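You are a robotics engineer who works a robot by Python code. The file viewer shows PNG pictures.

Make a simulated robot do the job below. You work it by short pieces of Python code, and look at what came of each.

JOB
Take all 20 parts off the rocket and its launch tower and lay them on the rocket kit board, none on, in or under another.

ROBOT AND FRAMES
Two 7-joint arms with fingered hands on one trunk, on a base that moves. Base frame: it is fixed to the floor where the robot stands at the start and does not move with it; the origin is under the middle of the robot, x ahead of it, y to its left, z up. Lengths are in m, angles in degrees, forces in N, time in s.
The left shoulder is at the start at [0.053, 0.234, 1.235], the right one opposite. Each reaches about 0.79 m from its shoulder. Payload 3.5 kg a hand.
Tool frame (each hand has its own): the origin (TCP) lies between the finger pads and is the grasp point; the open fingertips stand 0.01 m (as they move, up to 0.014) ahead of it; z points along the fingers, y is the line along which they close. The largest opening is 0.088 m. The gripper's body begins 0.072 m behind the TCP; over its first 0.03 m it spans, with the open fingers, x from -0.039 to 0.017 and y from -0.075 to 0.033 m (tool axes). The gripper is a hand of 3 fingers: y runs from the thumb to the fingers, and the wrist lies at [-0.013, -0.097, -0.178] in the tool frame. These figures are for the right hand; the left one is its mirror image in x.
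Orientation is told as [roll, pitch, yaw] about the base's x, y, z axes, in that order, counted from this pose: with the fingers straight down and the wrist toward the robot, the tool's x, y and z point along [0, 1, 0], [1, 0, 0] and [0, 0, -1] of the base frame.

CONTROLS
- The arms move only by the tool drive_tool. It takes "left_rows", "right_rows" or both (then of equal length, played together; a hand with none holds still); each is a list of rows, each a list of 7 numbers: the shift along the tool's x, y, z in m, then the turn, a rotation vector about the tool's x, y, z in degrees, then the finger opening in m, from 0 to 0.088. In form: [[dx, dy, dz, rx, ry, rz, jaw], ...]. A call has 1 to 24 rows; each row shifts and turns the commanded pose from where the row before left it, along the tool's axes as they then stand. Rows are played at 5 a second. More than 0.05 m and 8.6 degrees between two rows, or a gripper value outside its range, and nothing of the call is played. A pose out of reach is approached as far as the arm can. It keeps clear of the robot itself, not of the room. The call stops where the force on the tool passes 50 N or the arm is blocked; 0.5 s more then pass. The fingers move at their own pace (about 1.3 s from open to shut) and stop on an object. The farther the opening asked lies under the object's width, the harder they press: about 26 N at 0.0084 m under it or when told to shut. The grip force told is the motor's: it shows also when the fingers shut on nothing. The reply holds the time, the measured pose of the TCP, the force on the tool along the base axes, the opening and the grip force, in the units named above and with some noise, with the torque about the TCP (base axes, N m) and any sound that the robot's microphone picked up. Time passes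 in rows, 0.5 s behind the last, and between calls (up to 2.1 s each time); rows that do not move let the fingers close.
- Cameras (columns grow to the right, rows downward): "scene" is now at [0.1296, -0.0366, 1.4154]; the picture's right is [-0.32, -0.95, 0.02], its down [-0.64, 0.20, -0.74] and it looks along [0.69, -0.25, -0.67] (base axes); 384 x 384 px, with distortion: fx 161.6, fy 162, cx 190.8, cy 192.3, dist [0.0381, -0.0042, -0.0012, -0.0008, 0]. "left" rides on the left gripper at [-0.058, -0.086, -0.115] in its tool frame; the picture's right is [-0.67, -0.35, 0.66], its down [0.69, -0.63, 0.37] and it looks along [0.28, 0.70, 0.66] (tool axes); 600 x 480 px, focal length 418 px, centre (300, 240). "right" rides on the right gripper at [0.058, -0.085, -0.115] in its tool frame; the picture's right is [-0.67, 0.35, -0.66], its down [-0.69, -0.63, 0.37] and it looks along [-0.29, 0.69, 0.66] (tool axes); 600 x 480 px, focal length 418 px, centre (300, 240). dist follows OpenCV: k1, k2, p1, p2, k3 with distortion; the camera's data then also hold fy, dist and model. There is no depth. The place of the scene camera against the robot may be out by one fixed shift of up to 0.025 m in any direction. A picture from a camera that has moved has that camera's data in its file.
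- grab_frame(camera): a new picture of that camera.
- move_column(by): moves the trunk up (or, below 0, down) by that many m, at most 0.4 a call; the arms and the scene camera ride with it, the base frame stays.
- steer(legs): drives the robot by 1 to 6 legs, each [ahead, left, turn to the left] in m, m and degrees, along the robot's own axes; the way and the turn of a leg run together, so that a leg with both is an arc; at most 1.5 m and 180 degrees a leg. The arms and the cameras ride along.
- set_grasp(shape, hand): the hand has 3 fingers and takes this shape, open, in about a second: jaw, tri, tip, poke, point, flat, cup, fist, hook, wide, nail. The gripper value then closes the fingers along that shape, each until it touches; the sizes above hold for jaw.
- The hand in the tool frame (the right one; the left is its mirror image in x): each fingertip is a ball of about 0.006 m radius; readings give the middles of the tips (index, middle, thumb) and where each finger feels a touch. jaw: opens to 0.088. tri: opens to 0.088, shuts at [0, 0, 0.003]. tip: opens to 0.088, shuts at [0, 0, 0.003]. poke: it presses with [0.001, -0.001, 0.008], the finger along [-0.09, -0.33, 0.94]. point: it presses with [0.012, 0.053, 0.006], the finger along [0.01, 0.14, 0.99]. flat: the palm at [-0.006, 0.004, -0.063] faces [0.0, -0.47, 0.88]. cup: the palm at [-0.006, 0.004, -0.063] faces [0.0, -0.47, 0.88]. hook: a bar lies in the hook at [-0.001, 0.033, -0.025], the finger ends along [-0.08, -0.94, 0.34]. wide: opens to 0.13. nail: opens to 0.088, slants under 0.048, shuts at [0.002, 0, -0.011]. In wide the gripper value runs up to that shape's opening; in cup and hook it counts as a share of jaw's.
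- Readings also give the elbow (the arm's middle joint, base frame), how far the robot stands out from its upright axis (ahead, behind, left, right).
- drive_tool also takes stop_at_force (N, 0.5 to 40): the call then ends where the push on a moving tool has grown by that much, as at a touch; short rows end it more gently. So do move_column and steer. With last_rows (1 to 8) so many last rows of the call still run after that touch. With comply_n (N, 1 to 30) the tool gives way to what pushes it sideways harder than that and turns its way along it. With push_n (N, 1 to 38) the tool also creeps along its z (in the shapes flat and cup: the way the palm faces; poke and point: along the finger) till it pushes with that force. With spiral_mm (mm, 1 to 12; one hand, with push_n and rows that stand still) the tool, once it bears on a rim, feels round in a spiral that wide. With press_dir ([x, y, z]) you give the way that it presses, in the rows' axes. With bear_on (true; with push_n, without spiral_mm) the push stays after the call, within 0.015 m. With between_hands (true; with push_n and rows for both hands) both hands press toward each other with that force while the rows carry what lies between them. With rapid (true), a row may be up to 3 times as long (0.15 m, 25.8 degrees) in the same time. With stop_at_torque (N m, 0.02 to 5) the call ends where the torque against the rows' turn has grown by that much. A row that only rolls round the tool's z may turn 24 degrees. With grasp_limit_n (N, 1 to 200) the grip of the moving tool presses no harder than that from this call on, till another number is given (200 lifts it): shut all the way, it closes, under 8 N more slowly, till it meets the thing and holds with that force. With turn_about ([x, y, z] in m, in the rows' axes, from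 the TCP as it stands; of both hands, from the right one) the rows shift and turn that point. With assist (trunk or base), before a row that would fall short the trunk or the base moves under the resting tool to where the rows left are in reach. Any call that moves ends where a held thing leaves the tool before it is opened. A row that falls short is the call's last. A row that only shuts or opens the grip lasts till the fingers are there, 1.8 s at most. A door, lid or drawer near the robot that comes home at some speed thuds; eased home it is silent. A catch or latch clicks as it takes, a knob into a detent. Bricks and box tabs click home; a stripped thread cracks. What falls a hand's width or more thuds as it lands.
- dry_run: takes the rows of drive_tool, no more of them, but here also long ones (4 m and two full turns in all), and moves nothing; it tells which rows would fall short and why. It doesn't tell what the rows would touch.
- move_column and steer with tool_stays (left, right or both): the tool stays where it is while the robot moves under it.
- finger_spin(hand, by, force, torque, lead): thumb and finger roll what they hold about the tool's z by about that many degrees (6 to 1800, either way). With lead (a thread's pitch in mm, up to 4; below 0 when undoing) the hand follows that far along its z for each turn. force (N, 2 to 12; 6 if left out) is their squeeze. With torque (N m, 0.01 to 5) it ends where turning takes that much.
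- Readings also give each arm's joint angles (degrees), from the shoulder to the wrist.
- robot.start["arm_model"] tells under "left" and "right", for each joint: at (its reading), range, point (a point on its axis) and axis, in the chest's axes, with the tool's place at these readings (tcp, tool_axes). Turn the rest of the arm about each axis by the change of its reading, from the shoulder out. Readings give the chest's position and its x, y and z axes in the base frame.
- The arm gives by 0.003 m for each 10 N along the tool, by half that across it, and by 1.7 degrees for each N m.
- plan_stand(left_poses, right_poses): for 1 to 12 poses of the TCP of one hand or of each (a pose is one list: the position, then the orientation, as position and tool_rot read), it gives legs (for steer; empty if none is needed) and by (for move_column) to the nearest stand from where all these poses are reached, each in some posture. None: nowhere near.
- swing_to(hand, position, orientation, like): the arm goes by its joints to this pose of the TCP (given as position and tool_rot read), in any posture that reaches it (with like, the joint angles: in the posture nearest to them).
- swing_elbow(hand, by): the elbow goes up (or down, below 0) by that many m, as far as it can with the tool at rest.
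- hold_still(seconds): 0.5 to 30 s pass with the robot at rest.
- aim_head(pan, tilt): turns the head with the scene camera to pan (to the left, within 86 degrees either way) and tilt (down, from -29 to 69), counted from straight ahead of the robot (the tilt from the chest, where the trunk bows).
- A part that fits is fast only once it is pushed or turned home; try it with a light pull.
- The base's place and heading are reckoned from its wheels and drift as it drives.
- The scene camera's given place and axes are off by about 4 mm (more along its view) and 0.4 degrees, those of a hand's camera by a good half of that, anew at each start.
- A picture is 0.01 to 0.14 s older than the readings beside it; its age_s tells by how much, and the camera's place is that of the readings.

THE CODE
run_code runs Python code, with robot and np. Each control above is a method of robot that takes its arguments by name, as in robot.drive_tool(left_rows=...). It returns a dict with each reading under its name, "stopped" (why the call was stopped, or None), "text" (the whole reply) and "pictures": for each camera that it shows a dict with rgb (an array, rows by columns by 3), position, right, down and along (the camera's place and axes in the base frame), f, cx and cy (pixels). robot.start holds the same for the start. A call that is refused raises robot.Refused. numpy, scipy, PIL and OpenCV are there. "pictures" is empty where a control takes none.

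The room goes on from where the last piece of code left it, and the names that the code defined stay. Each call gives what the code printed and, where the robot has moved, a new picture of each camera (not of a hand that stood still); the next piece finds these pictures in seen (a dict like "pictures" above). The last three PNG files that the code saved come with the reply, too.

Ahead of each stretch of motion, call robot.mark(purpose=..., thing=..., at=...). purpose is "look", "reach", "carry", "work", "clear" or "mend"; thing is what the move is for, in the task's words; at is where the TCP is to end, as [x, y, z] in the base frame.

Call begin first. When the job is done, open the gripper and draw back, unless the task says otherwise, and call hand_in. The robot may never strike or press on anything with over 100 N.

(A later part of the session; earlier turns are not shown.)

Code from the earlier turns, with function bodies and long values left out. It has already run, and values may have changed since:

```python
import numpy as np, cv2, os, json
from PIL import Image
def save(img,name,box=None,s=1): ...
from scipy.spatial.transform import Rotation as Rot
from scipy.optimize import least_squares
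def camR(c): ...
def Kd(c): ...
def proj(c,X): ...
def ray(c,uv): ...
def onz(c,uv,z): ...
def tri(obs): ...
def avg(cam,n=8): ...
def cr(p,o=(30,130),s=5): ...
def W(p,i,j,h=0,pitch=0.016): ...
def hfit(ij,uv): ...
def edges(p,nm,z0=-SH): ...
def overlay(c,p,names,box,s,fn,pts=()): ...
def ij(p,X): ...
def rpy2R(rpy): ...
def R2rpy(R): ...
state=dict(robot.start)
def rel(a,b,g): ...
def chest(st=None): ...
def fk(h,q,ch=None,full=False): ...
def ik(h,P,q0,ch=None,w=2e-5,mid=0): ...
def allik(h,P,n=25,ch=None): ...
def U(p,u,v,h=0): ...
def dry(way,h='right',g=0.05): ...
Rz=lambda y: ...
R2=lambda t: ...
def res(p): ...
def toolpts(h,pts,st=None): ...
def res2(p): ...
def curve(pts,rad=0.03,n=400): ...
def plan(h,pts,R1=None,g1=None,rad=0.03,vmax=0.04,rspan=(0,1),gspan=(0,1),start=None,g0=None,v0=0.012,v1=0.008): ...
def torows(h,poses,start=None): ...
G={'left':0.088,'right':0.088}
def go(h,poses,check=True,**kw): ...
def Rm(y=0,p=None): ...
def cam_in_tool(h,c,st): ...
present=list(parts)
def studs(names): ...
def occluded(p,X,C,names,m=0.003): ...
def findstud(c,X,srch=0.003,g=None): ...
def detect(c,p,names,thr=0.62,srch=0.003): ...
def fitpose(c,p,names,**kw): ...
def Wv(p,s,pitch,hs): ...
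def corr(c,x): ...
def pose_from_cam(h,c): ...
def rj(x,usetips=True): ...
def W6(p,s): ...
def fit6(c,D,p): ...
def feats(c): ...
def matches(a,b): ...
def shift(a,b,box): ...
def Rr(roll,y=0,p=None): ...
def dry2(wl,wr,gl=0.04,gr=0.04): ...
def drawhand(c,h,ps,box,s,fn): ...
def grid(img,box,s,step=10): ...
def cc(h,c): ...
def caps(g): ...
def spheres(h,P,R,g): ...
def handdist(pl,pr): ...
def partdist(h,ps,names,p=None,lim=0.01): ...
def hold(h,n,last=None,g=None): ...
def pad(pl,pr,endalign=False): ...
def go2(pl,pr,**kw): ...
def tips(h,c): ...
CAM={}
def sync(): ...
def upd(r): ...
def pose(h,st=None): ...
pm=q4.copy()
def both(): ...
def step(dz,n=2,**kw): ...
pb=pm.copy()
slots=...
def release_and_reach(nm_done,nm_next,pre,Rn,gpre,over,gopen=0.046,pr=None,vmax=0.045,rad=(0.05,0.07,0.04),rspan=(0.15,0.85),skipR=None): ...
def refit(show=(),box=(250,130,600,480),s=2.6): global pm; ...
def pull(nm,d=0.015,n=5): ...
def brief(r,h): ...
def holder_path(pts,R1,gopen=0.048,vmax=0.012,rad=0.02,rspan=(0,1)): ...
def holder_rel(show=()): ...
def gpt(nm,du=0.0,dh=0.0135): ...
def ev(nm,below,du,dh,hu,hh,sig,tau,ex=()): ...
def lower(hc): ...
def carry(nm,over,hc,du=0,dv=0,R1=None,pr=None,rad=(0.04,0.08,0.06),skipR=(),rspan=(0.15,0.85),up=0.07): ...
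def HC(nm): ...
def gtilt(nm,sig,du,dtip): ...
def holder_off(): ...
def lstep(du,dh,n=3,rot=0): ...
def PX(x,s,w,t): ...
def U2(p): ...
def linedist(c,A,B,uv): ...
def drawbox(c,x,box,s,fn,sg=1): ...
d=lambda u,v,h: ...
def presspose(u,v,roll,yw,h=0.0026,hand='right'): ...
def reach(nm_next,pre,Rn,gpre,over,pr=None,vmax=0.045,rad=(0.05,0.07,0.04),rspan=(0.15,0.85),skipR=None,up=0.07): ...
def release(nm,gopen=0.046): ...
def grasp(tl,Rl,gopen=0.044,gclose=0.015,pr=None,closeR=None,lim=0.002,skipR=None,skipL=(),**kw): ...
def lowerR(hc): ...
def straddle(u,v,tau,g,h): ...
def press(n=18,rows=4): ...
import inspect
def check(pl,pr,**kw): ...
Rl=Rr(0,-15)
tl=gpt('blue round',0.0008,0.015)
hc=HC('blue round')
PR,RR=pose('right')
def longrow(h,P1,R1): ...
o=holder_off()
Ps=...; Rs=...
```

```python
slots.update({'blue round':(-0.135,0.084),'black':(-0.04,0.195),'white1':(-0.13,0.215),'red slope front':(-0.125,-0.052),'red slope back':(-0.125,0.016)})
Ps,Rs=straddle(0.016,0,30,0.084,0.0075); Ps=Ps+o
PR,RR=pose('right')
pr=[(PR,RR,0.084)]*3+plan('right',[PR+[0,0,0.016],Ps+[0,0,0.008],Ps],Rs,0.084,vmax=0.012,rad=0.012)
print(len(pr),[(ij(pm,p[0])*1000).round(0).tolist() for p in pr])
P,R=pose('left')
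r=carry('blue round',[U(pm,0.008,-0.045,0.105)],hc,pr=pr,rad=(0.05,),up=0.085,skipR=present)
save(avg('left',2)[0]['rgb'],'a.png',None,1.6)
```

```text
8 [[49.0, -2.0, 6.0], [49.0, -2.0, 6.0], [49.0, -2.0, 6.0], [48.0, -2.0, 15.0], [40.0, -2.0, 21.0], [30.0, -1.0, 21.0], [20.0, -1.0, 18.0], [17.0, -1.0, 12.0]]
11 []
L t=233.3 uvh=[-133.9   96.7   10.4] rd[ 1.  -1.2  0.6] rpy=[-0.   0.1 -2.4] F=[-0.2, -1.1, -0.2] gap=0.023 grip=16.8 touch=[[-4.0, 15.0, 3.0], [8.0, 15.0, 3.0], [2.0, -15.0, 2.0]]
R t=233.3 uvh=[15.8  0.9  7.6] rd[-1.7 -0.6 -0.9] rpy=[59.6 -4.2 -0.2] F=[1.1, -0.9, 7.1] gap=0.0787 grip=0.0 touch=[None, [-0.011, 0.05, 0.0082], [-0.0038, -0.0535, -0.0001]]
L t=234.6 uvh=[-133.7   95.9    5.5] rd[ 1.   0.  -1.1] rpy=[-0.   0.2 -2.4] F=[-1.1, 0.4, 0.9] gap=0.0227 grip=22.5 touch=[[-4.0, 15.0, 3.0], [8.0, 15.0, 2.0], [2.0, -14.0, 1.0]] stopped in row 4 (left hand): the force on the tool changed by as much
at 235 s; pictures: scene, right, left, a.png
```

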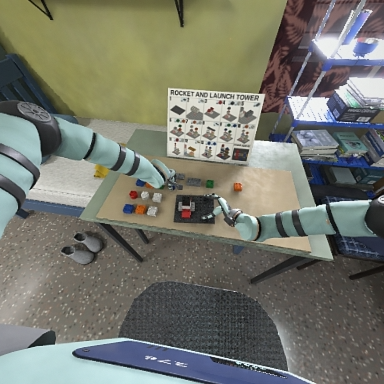

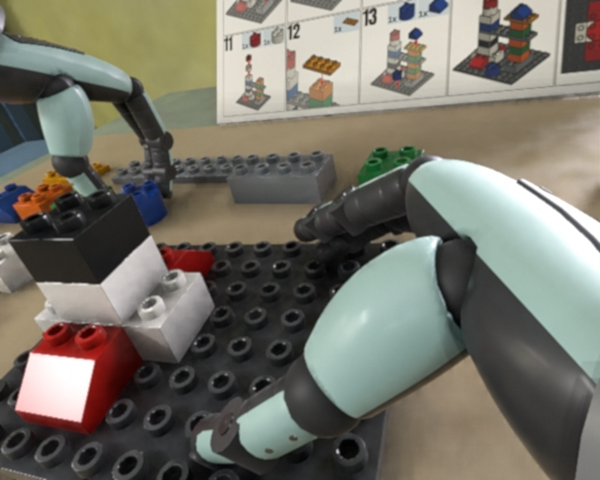

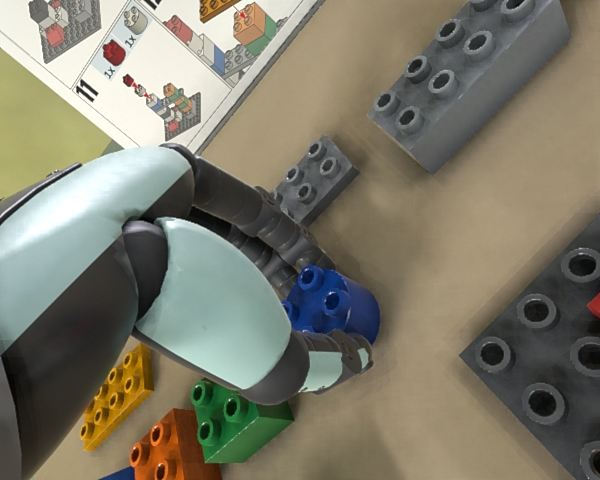

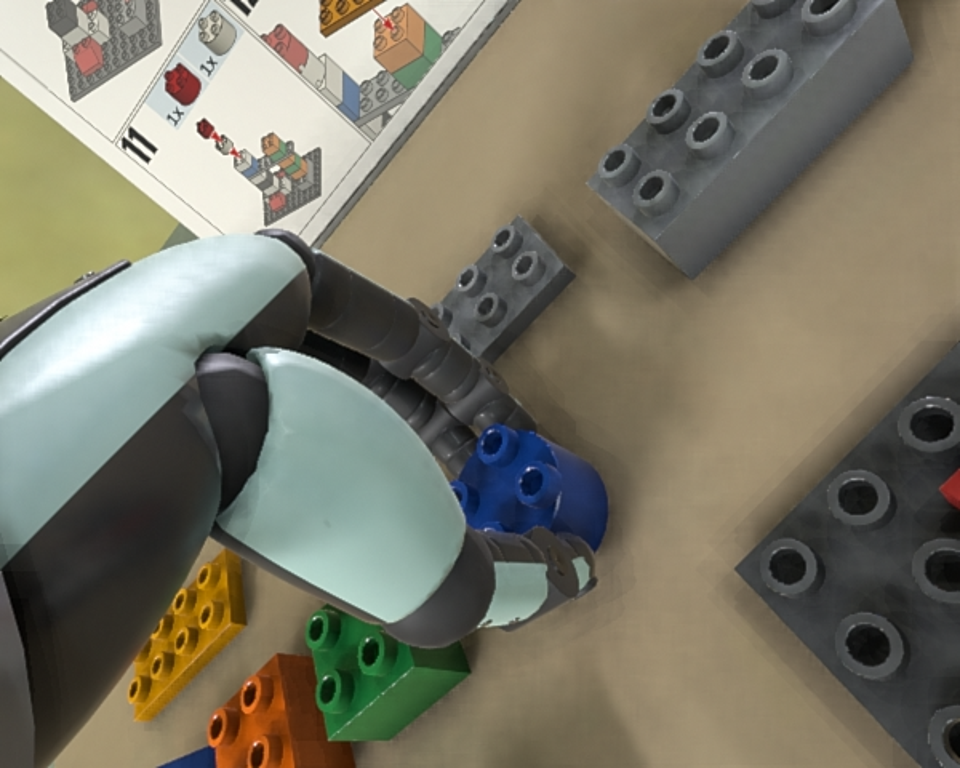

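```python
release('blue round brick')
Rl=Rr(0,0); tl=gpt('black',0.0008,0.015)
r=reach('black brick',tl+[0,0,0.03],Rl,0.044,[U(pm,-0.04,0.008,0.112)],up=0.095,rad=(0.06,0.03))
r=press(20,3)
c=refit(show=['black','white1','white 2x4','red slope front'])
```

```text
9 []
L t=239.0 uvh=[-29.9   0.5  80. ] rd[ 0.1 -1.4 -0.7] rpy=[-0.3 -0.2  0.2] F=[-0.3, 0.0, 0.5] gap=0.0442 grip=0.1
R t=240.2 uvh=[17.5  0.5  5.7] rd[-1.1  1.5  0.2] rpy=[59.7 -4.8 -0.3] F=[-1.13, -1.67, 10.63] gap=0.0769 grip=0.1 touch=[None, [-0.0096, 0.0497, 0.0077], [-0.0003, -0.046, 0.006]]
[-1.3, -1.5, 14.5] [0.0, -0.23, -0.07] [[0.0055, 0.0474, 0.0028], [-0.0072, 0.048, 0.003], [0.0026, -0.0437, 0.0021]]
fit 26 0.18 [-6.42  0.72  0.94] -9.61 drift [-3.5 -6.2  1.8]
at 240 s; pictures: scene, right, left, a.png
```

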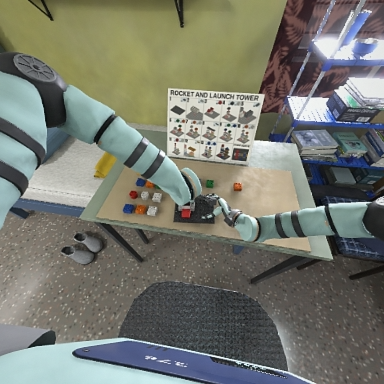

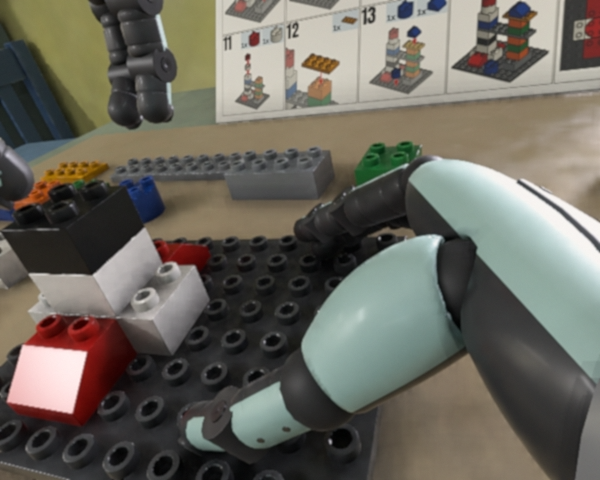

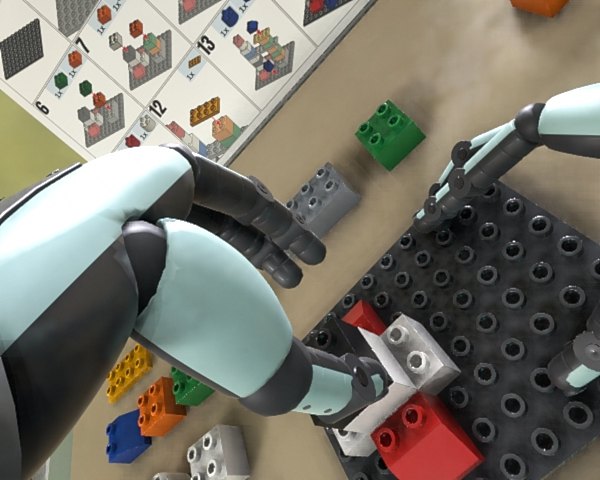

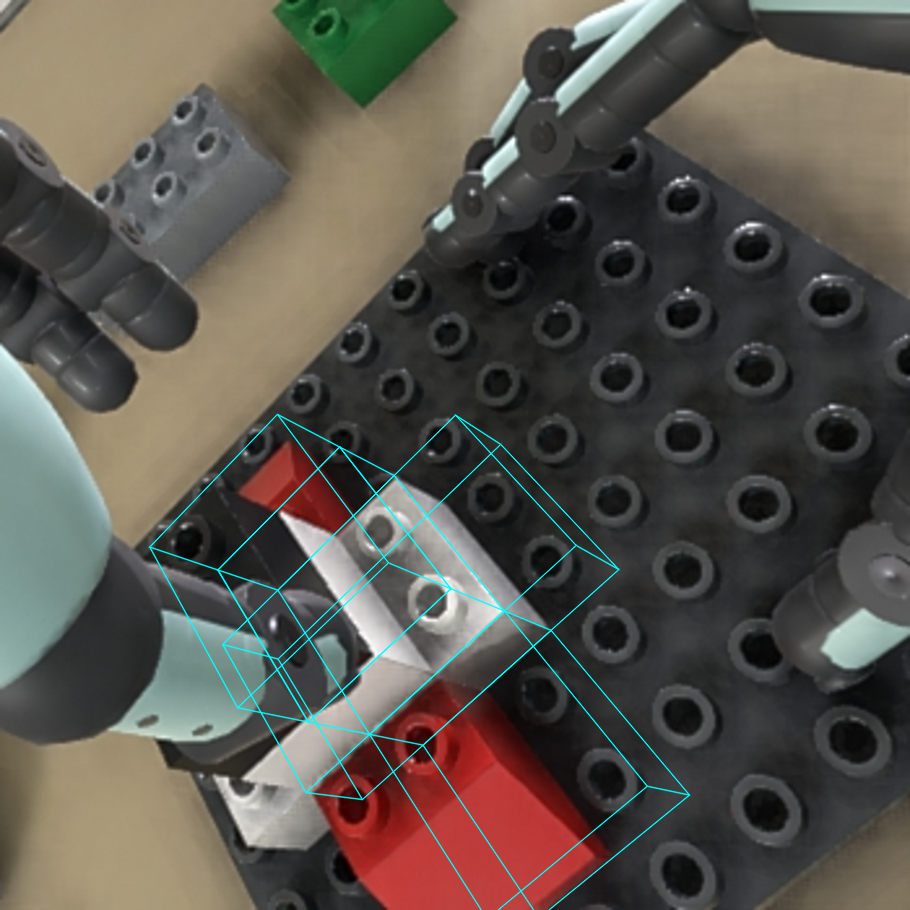

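```python
pm=np.r_[U(pm,-0.016,0,0),pm[3]]
c=refit(show=['black','white1','white 2x4','red slope front','red slope back'])
print('yaw',np.degrees(pm[3]),np.degrees(pb[3]))
o=holder_off()
PR,RR=pose('right'); print([(ij(pm,PR-o+RR@np.array(t))*1000).round(1) for t in state['right_fingertips']])
print(robot.hold_still.__doc__ if hasattr(robot.hold_still,'__doc__') else '')
save(avg('scene',4)[0]['rgb'],'b.png',(90,130,300,260),4.5)
```

```text
fit 36 0.05 [-1.33  0.96 -1.01] -9.62 drift [-20.9  -7.2   0.8]
yaw -9.622556520070395 -15.998619562594305
R studs 31 off [ 1.1 -1.1 -0.1] hand [40.1 -1.9  5.9]
[array([38.6, 45.4, 13.2]), array([45. , 46.4,  2.2]), array([ 33.5, -45.1,   3.5])]
None
at 243 s; pictures: a.png, b.png
```

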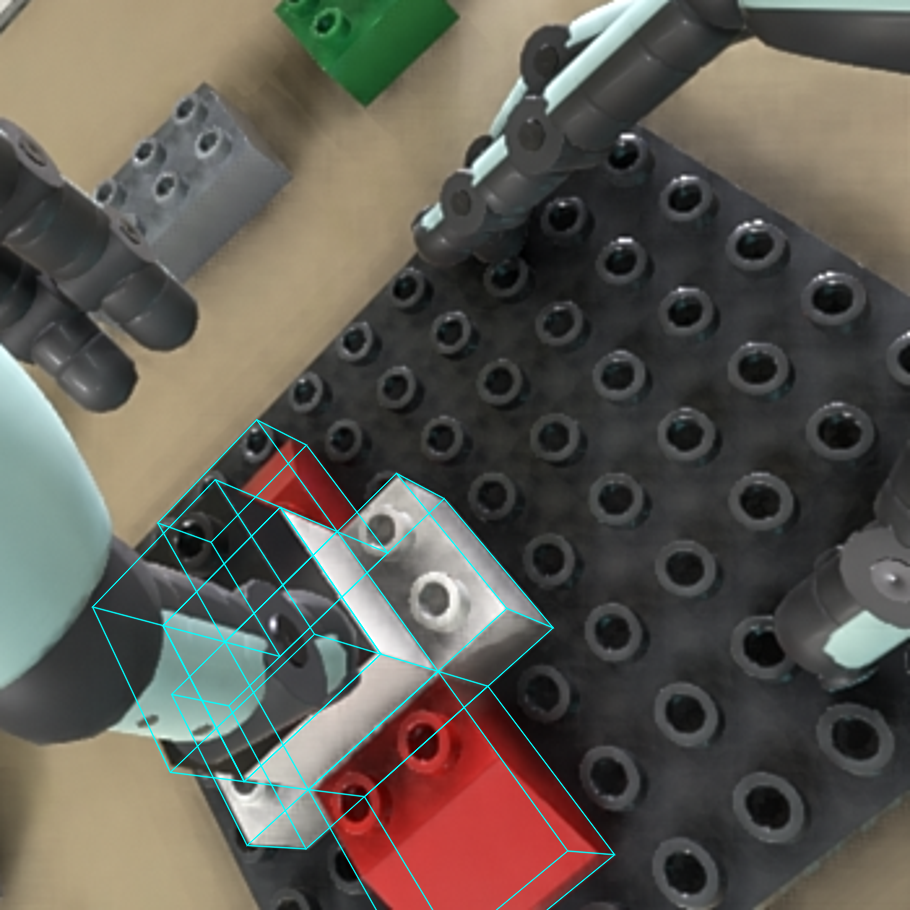

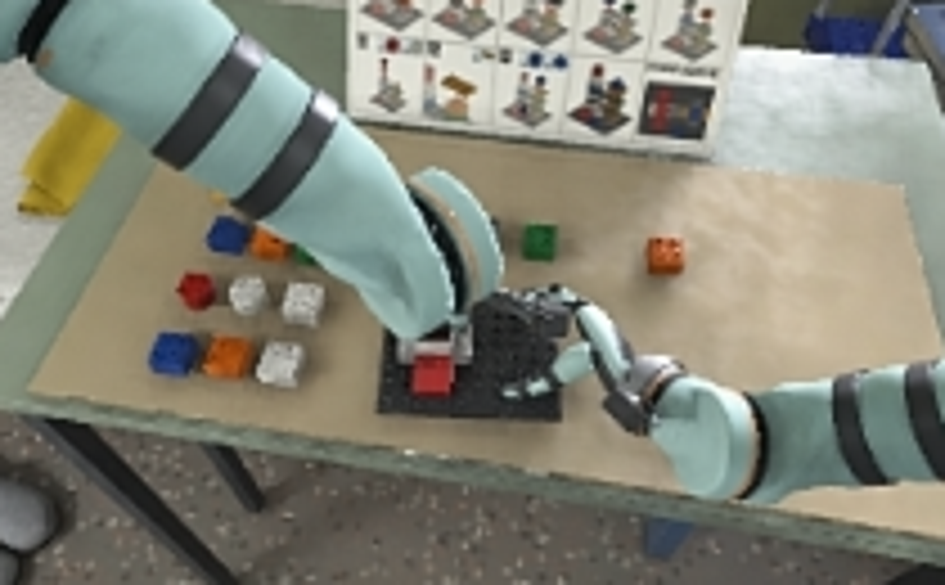

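```python
PR,RR=pose('right')
dx=U(pb,0.022,0.003,0)-U(pb,0,0,0); R1=Rot.from_rotvec([0,0,np.radians(-4.5)]).as_matrix()@RR
robot.mark(purpose='mend',thing='base plate: draw it back to its place',at=list(PR+dx))
fr=[0.1,0.3,0.55,0.8,1.0]
ps=[(PR+dx*f,Rot.from_rotvec([0,0,np.radians(-4.5*f)]).as_matrix()@RR,0.084) for f in fr]
rows=torows('right',ps)
r=upd(robot.drive_tool(right_rows=rows,push_n=9,press_dir=[float(x) for x in RR.T@np.array([0,0,-1.])],bear_on=True)); brief(r,'right')
pm0=pm.copy()
Q=Rot.from_rotvec([0,0,np.radians(-4.5)]).as_matrix()
pm=np.r_[PR+dx+Q@(pm[:3]-PR),pm[3]+np.radians(-4.5)]
c=refit(show=['black','white1','white 2x4','red slope front','red slope back'])
```

```text
R t=244.6 uvh=[61.1 -1.6  7.4] rd[-2.1 -1.2  0.8] rpy=[59.8 -4.9 -8.8] F=[1.3, 4.2, 9.2] gap=0.0752 grip=0.0 touch=[None, [-0.0132, 0.0481, 0.0081], [-0.005, -0.0434, 0.0039]]
fit 34 0.06 [-2.89 -6.28  0.92] -9.11 drift [-1.6 -7.3  1.7]
at 245 s; pictures: scene, right, a.png
```

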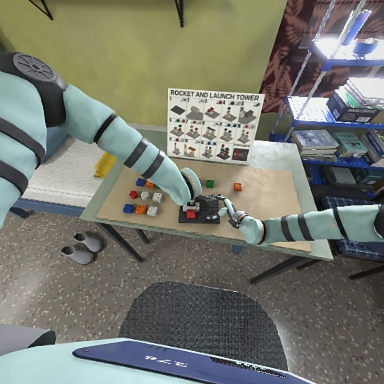

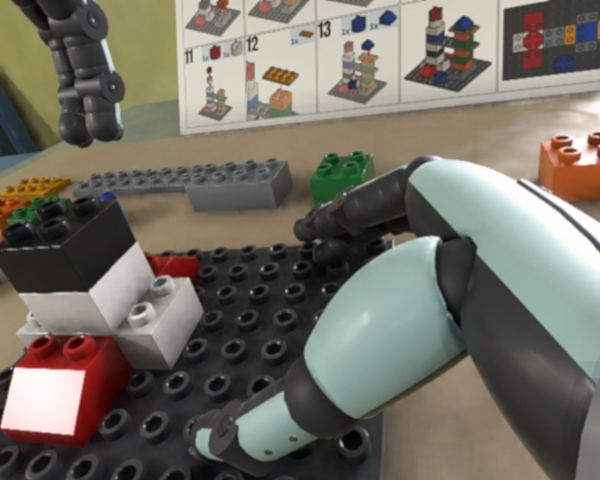

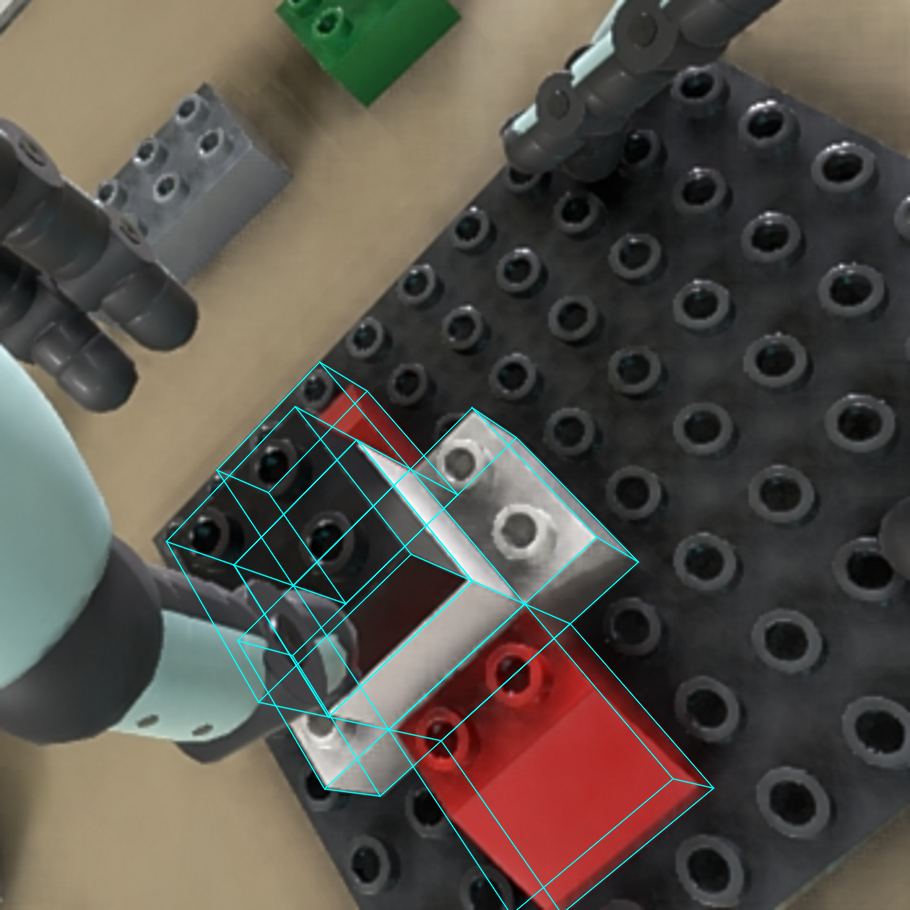

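```python
r=press(27,4)
c=refit()
Rl=Rr(0,0); tl=gpt('black',0.0008,0.015)
robot.mark(purpose='reach',thing='black brick',at=list(tl))
r=grasp(tl,Rl,0.044,0.015,skipL=['black'],lim=0.001)
hc=HC('black'); print(hc)
P,R=pose('left'); robot.mark(purpose='work',thing='black brick: tilt it off',at=list(P+[0,0,0.004]))
ps=[(P+np.array([0,0,0.001*k]),R@Rot.from_rotvec([np.radians(-2.0*k),0,0]).as_matrix(),0.015) for k in range(1,5)]
r=go('left',ps); brief(r,'right'); print(r['left_moment'])
save(CAM['right']['rgb'],'b.png',(0,120,300,460),2.8)
```

```text
R t=246.2 uvh=[43.6 -0.8  4.1] rd[-1.4 -0.3 -0.9] rpy=[60.  -5.3 -9.1] F=[-2.29, 0.3, 18.32] gap=0.0745 grip=0.1 touch=[None, [-0.0093, 0.0488, 0.0079], [0.0008, -0.0471, 0.0067]]
[-3.5, -1.0, 23.8] [-0.05, -0.35, 0.24] [[0.0055, 0.0474, 0.0028], [-0.007, 0.0473, 0.003], [0.004, -0.0442, 0.0009]]
fit 36 0.19 [-0.11  1.04 -0.06] -9.02 drift [-1.8 -6.3  1.7]
[]
L t=248.4 uvh=[-32.    1.3  50.2] rd[ 0.2 -1.9 -1.7] rpy=[ 0.1  0.4 -0.1] F=[-0.2, 0.0, 0.2] gap=0.0442 grip=0.0
L t=249.8 uvh=[-31.8   1.6  49.9] rd[ 0.1 -1.9 -1.7] rpy=[ 0.1  0.4 -0.1] F=[0.38, 0.16, 0.16] gap=0.0233 grip=25.9 touch=[[-4.0, 16.0, 3.0], [9.0, 17.0, 3.0], [-1.0, -17.0, 3.0]]
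R t=249.8 uvh=[41.3 -2.   5.6] rd[-1.8 -1.1 -0.3] rpy=[60.2 -5.9 -9.1] F=[-3.23, 2.98, 28.34] gap=0.0741 grip=0.1 touch=[None, [-0.0128, 0.0499, 0.0085], [-0.0012, -0.0468, 0.0066]]
0.004942643895942721
L t=251.2 uvh=[-31.6   0.9  50.7] rd[-0.4 -1.3 -1.5] rpy=[-0.2 -7.5 -0.2] F=[-1.5, 1.7, -4.6] gap=0.0217 grip=21.9 touch=[[-5.0, 15.0, 3.0], [9.0, 15.0, 2.0], [-0.0, -16.0, 2.0]] heard: pop
R t=251.2 uvh=[41.9 -1.9  5.6] rd[-1.7  0.8 -0.1] rpy=[60.  -6.  -9.3] F=[-2.4, 3.0, 26.9] gap=0.0755 grip=0.1 touch=[None, [-0.0128, 0.051, 0.0088], [-0.0019, -0.0456, 0.0071]] heard: pop
[0.02, 0.11, 0.02]
at 251 s; pictures: scene, left, b.png
```

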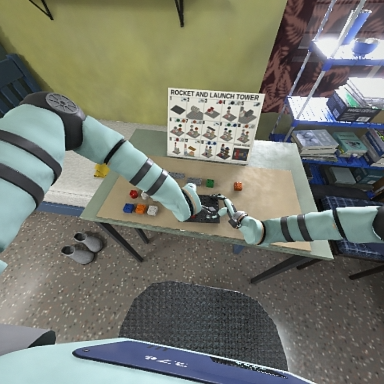

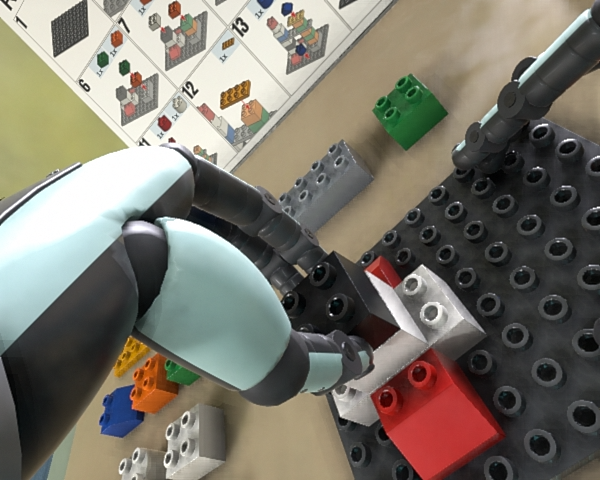

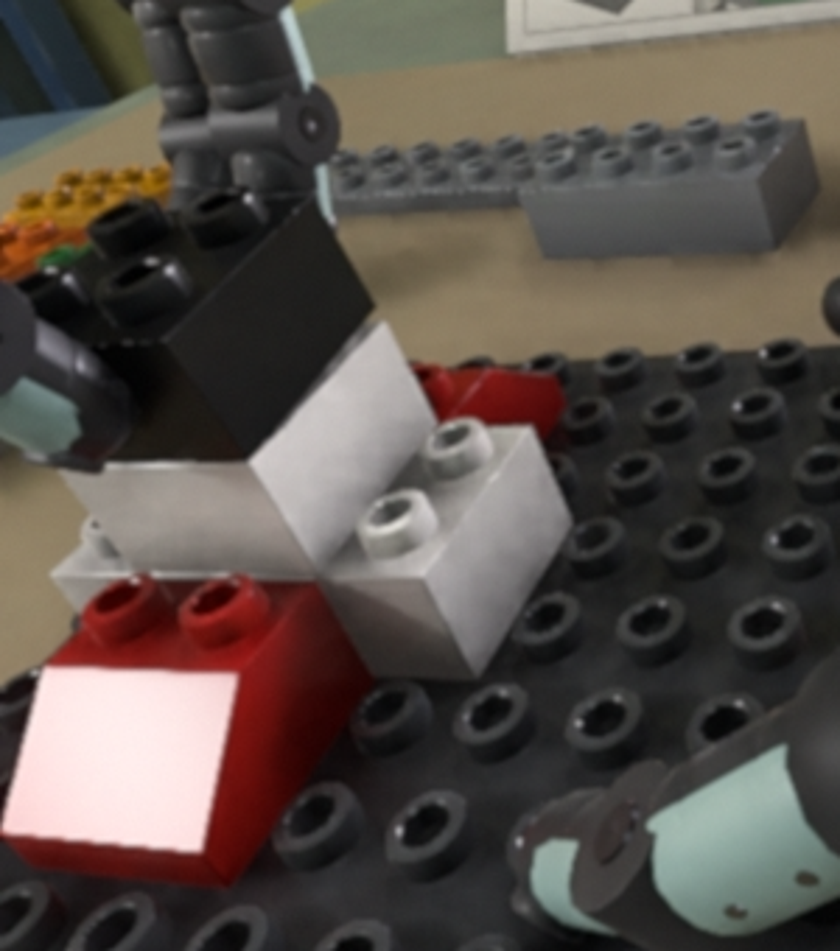

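```python
P,R=pose('left'); robot.mark(purpose='work',thing='black brick: pull it off',at=list(P+[0,0,0.013]))
ps=[(P+d(0,-0.0004*min(k,2),0)+np.array([0,0,z]),R,0.015) for k,z in zip(range(1,5),(0.002,0.005,0.009,0.013))]
r=go('left',ps); brief(r,'right')
save(CAM['right']['rgb'],'b.png',(0,120,300,460),2.8)
```

```text
L t=252.6 uvh=[-31.6   2.   64.8] rd[-0.8 -0.9 -0.4] rpy=[-0.2 -7.7 -0.2] F=[-0.1, -0.7, -0.1] gap=0.0218 grip=21.9 touch=[[-6.0, 15.0, 3.0], [8.0, 15.0, 3.0], [1.0, -18.0, 2.0]]
R t=252.6 uvh=[41.9 -2.1  5.2] rd[-1.7  0.9 -0. ] rpy=[60.  -5.9 -9.4] F=[-2.6, 3.1, 27.2] gap=0.0744 grip=0.0 touch=[None, [-0.0131, 0.0511, 0.0078], [-0.0018, -0.0454, 0.007]]
at 253 s; pictures: scene, left, b.png
```

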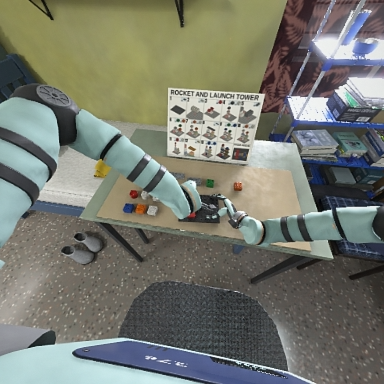

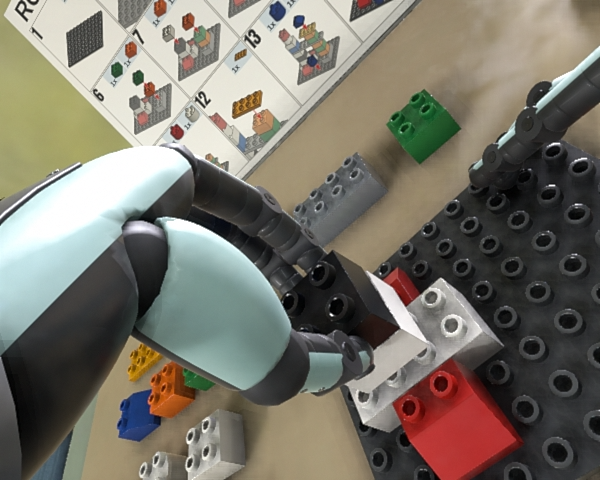

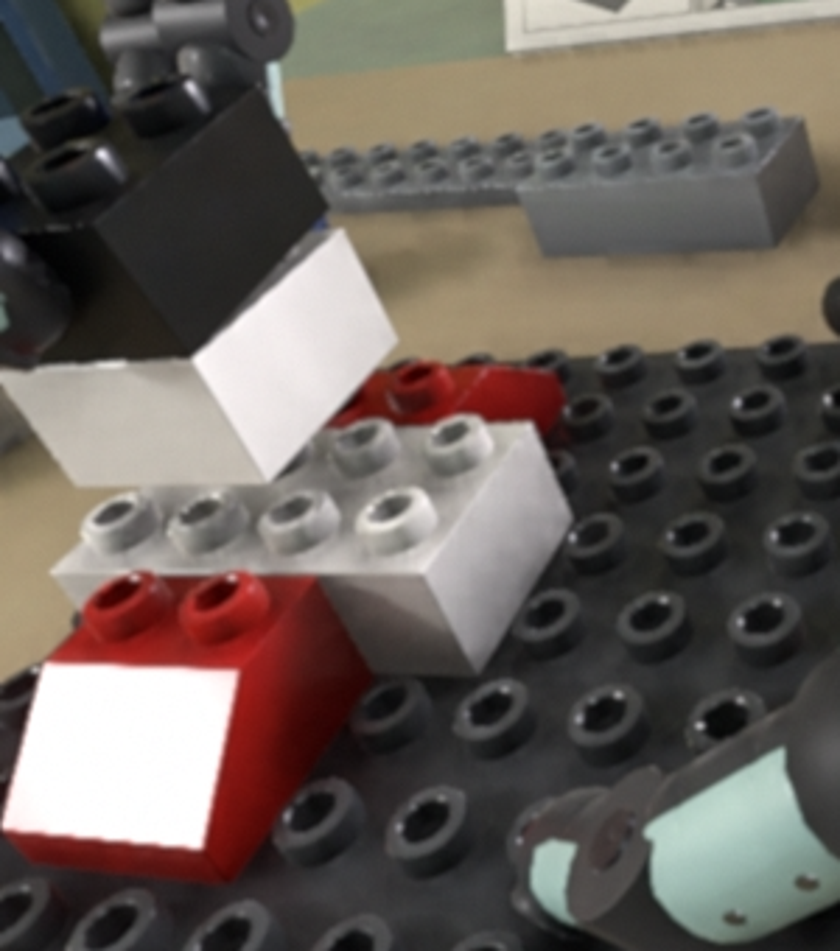

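```python
import linecache
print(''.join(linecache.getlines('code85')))
present.remove('black'); present.remove('white1')
o=holder_off()
cR,_=avg('right',4); cR=cc('right',cR)
save(cR['rgb'],'b.png',(0,130,200,350),4.5)
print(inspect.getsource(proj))
Pl,Rl=pose('left'); print(ij(pm,Pl))
for tau in (25,29):
    t=U(pm,-0.026,0.003,0.042)
    print(tau,handdist((Pl,Rl,0.03),(t,Rr(90-tau),0.048)),partdist('right',(t,Rr(90-tau),0.048),present,lim=0.02))
```

```text
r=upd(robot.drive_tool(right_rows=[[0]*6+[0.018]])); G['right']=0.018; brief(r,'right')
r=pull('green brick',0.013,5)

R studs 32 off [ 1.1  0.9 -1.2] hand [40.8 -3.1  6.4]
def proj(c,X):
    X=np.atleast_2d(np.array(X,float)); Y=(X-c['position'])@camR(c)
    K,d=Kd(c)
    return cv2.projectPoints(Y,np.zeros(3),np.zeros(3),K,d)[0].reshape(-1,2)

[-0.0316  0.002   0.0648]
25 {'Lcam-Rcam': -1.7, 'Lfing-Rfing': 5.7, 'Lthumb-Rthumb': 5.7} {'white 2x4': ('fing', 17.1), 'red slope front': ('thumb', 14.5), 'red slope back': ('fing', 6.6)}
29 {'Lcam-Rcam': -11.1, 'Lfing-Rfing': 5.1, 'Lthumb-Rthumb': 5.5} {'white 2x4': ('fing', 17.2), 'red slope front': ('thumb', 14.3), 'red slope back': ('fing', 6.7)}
at 255 s; pictures: b.png
```

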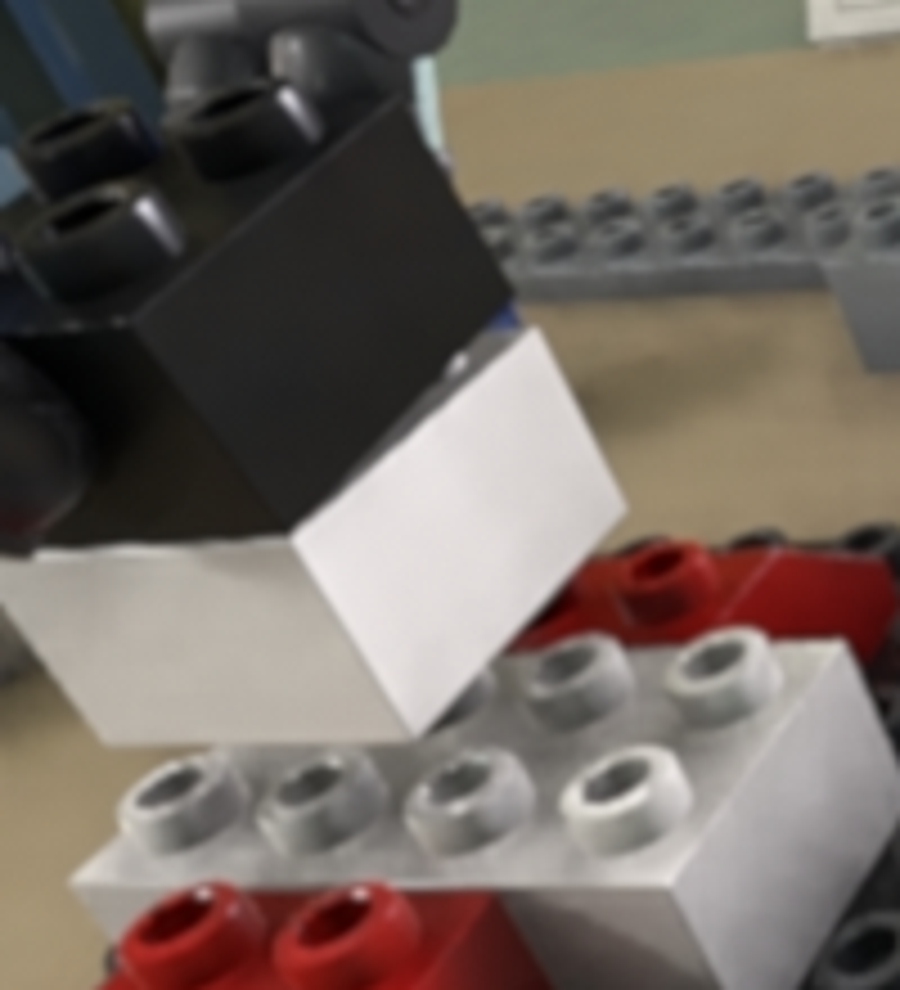

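```python
def fitbox(c,obs,x0,hh=0.0192,w=0.0159):
    def X(x,s): 
        Rm=np.column_stack([d(1,0,0),d(0,1,0),d(0,0,1)])
        return U(pm,*x[:3])+Rm@Rot.from_rotvec(x[3:]).as_matrix()@(np.array(s)*[w,w,hh/2])
    f=least_squares(lambda x:np.r_[np.concatenate([proj(c,X(x,s))[0]-uv for s,uv in obs]),(x[:3]-x0[:3])/0.002*0.3],x0,x_scale=[1e-3]*3+[0.02]*3)
    return f.x,f.fun
cv=lambda p:np.array([p[0]/4.5-0.5,130+p[1]/4.5-0.5])
c2=dict(cR); c2['position']=np.array(cR['position'])-o
xw,e=fitbox(c2,[((1,-1,1),cv((294,538))),((1,-1,-1),cv((416,736))),((1,1,1),cv((536,326))),((1,1,-1),cv((627,510))),((-1,-1,-1),cv((107,743)))],np.array([-0.032,0.002,0.04,0,0,0]))
print((xw[:3]*1000).round(1),np.degrees(xw[3:]).round(1),e.round(1))
xb,e=fitbox(c2,[((1,-1,1),cv((137,316))),((1,-1,-1),cv((294,536))),((1,1,1),cv((410,96))),((1,1,-1),cv((514,300)))],np.array([-0.032,0.002,0.06,0,0,0]))
print((xb[:3]*1000).round(1),np.degrees(xb[3:]).round(1),e.round(1))
for tau in (15,18,20,22):
    t=U(pm,-0.026,0.003,0.043)
    print(tau,handdist((Pl,Rl,0.03),(t,Rr(90-tau),0.048)),partdist('right',(t,Rr(90-tau),0.048),present,lim=0.03))
```

```text
[-34.8   2.4  38.4] [1.  0.8 0.1] [-0.  -0.1 -0.   0.2  0.2  0.1 -0.1 -0.3 -0.   0.1 -0.4  0.1 -0.2]
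[-33.9   0.3  59.7] [5.6 2.5 1.1] [ 0.6 -0.1 -0.6  0.2 -0.6  0.   0.7 -0.1 -0.3 -0.3 -0. ]
15 {'Lfing-Rfing': 5.7, 'Lthumb-Rthumb': 4.8} {'white 2x4': ('fing', 17.8), 'red slope front': ('thumb', 15.8), 'red slope back': ('fing', 7.5), 'base': ('palm', 25.6)}
18 {'Lcam-Rcam': 14.8, 'Lfing-Rfing': 5.4, 'Lthumb-Rthumb': 4.9} {'white 2x4': ('fing', 17.8), 'red slope front': ('thumb', 15.7), 'red slope back': ('fing', 7.5), 'base': ('fing', 26.7)}
20 {'Lcam-Rcam': 9.9, 'Lfing-Rfing': 5.3, 'Lthumb-Rthumb': 5.0} {'white 2x4': ('fing', 17.8), 'red slope front': ('thumb', 15.6), 'red slope back': ('fing', 7.5), 'base': ('fing', 26.7)}
22 {'Lcam-Rcam': 5.1, 'Lfing-Rfing': 5.1, 'Lthumb-Rthumb': 5.0} {'white 2x4': ('fing', 17.8), 'red slope front': ('thumb', 15.6), 'red slope back': ('fing', 7.5), 'base': ('fing', 26.7)}
at 255 s; pictures: none, as the robot has not moved
```

```python
Rw=Rr(70); t=U(pm,xw[0]+0.005,xw[1],0.041)+o
robot.mark(purpose='reach',thing='white brick hanging under the black brick',at=list(t))
PR,RR=pose('right')
pre=t+d(0.035,0,0.012+0.010)
pr=plan('right',[PR+[0,0,0.052],pre],Rw,0.05,rad=0.022,vmax=0.02,rspan=(0.35,1),gspan=(0.4,1))
a,b=pad([],pr); print(len(pr),check(a,b,lim=0.004),[(ij(pm,p[0])*1000).round(0).tolist() for p in pr])
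assert not check(a,b,lim=0.004)
r=go('right',pr)
c=refit(); o=holder_off()
save(CAM['right']['rgb'],'b.png',None,1.8)
```

```text
6 [] [[42.0, -2.0, 15.0], [42.0, -2.0, 32.0], [39.0, -2.0, 49.0], [26.0, 0.0, 59.0], [13.0, 2.0, 61.0], [6.0, 3.0, 62.0]]
R t=257.2 uvh=[ 9.8  5.3 50.9] rd[-3.1 -0.2 -0. ] rpy=[69.9  2.1 -0.5] F=[0.3, 0.0, 0.6] gap=0.0525 grip=7.8
fit 21 0.02 [ 5.13 -0.69 -1.35] -10.29 drift [ 3.4 -6.3  0.3]
R studs 17 off [-0.  -0.3 -0.7] hand [ 4.6  6.5 52.9]
at 257 s; pictures: scene, right, b.png
```

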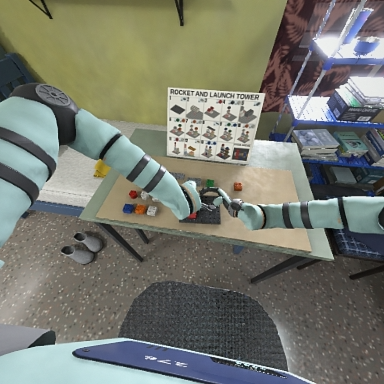

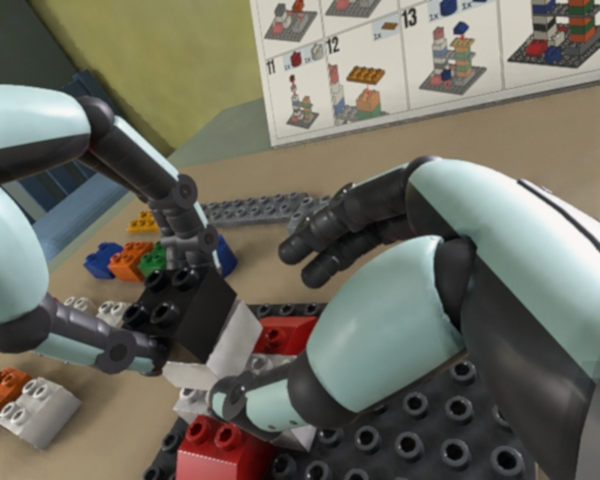

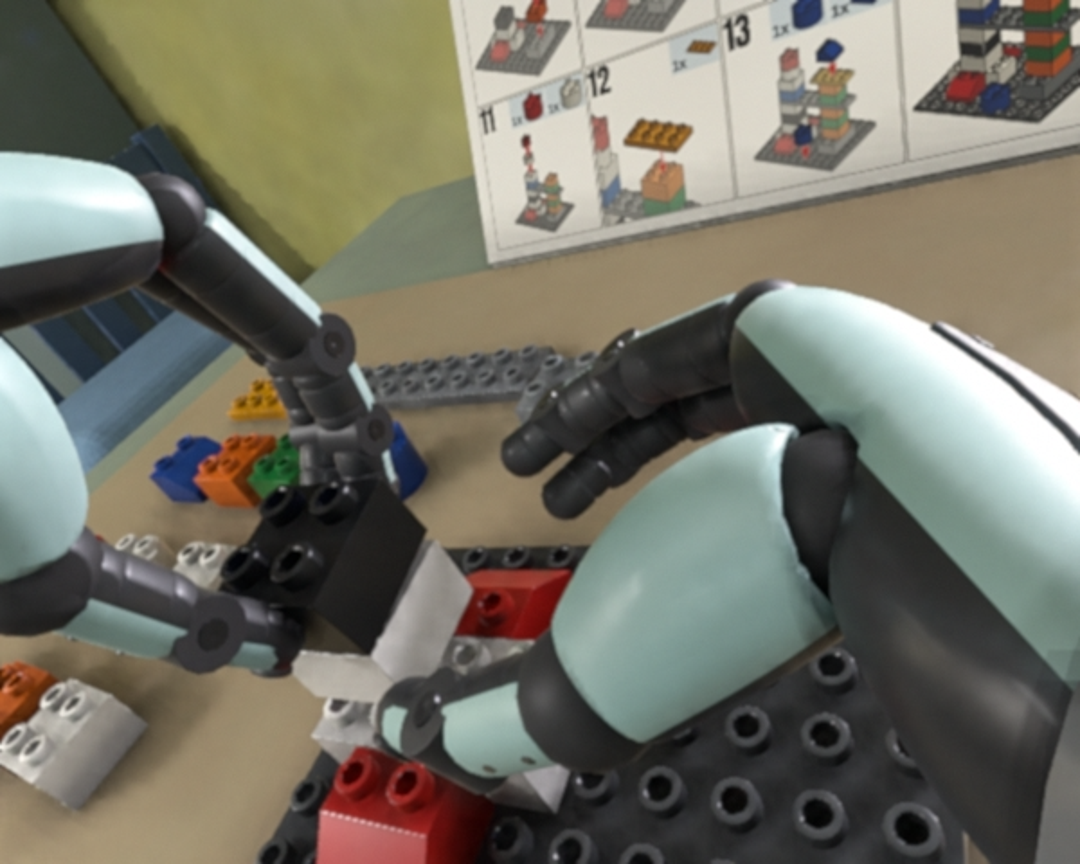

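```python
from PIL import ImageDraw
cR,_=avg('right',4); cR=cc('right',cR)
cen=t-np.array([0,0,0.041-xw[2]])-d(0.005,0,0)   # white brick centre as the right camera saw it before
def drawbox(c,cen,Rm,box,s,name,dim=(0.0159,0.0159,0.0096)):
    im=Image.fromarray(c['rgb']).crop(box); im=im.resize((int(im.width*s),int(im.height*s)),Image.BICUBIC); D=ImageDraw.Draw(im)
    S=[(a,b,e) for a in(-1,1) for b in(-1,1) for e in(-1,1)]
    uv={q:(proj(c,cen+Rm@(np.array(q)*dim))[0]+0.5-box[:2])*s for q in S}
    for p in S:
        for q in S:
            if sum(x!=y for x,y in zip(p,q))==1: D.line([tuple(uv[p]),tuple(uv[q])],fill=(0,255,255))
    im.save(name)
Rm=Rot.from_rotvec([0,0,np.radians(-9.02)-pm[3]]).as_matrix()@np.column_stack([d(1,0,0),d(0,1,0),d(0,0,1)])@Rot.from_rotvec(xw[3:]).as_matrix()
drawbox(cR,cen,Rm,(110,250,290,420),5.5,'a.png')
```

```text
at 257 s; pictures: a.png
```

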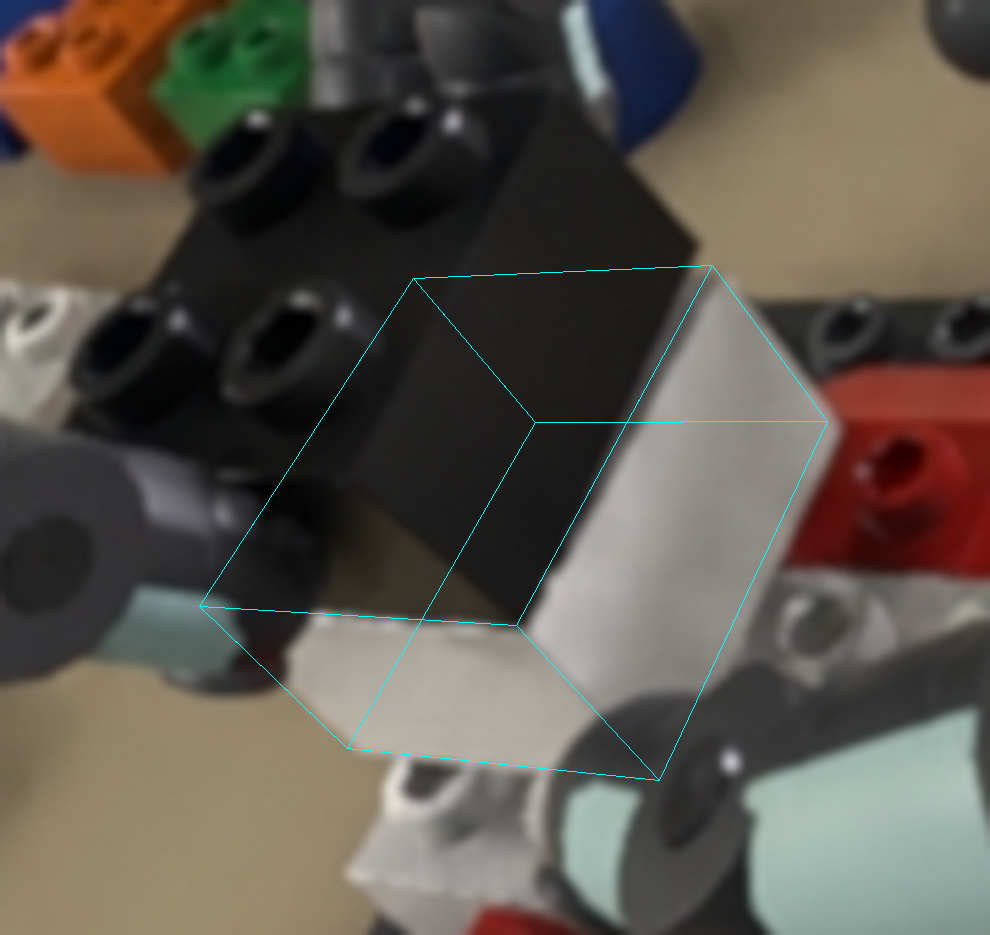

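```python
t2=t+d(0.0008,0,-0.0003)
robot.mark(purpose='reach',thing='white brick hanging under the black brick',at=list(t2))
pr=plan('right',[t2+d(0.018,0,0.001),t2],Rw,0.047,rad=0.012,vmax=0.012,rspan=(0,0.5),gspan=(0,0.5))
a,b=pad([],pr); bad=check(a,b,lim=0.003); print(len(pr),bad); assert not bad
r=go('right',pr)
err=ij(pm,pose('right')[0])-ij(pm,t2); print('err',err*1000)
assert np.abs(err).max()<0.002
r=upd(robot.drive_tool(right_rows=[[0]*6+[0.018]])); G['right']=0.018; brief(r,'right'); brief(r,'left')
save(CAM['right']['rgb'],'b.png',(130,180,400,440),3.4)
```

```text
4 []
R t=258.5 uvh=[-35.3   3.4  43.9] rd[-1.7  1.  -2.6] rpy=[70.1 -0.5  1.5] F=[0.3, 0.6, 0.3] gap=0.0469 grip=0.1
err [-2.1923  0.1083  3.0392]
Traceback (most recent call last):
  File "code116", line 7, in <module>
    assert np.abs(err).max()<0.002
           ^^^^^^^^^^^^^^^^^^^^^^^
AssertionError
at 259 s; pictures: scene, right
```

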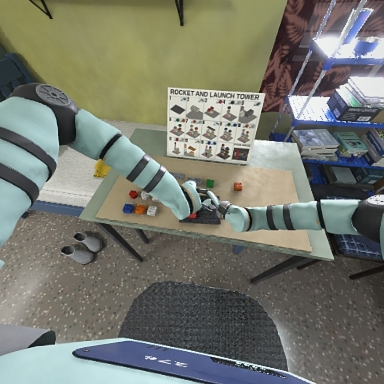

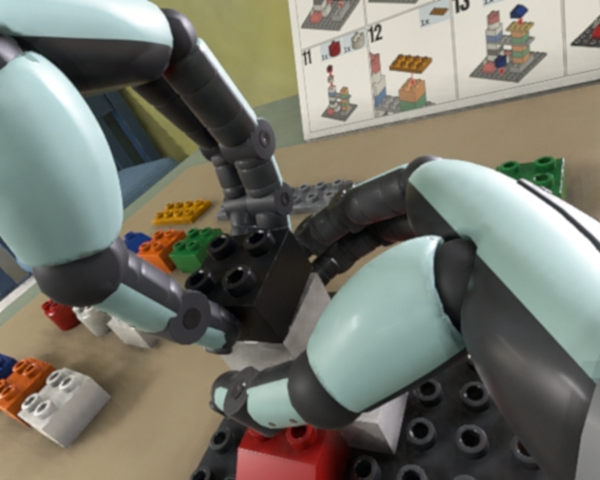

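```python
cR,_=avg('right',4); cR=cc('right',cR)
cen2=cen+d(0.0008,0,-0.0003)
drawbox(cR,cen2,Rm,(180,210,360,400),5,'a.png')
Pn,Rn=pose_from_cam('right',cR); print((ij(pm,Pn)-ij(pm,t2))*1000,(ij(pm,Pn)-ij(pm,cen2))*1000)
o=holder_off()
```

```text
[-1.3791  0.3386  1.9549] [3.6209 0.3386 4.5559]
R studs 10 off [-0.6 -0.6  1.7] hand [-34.8   4.   42.2]
at 259 s; pictures: a.png
```

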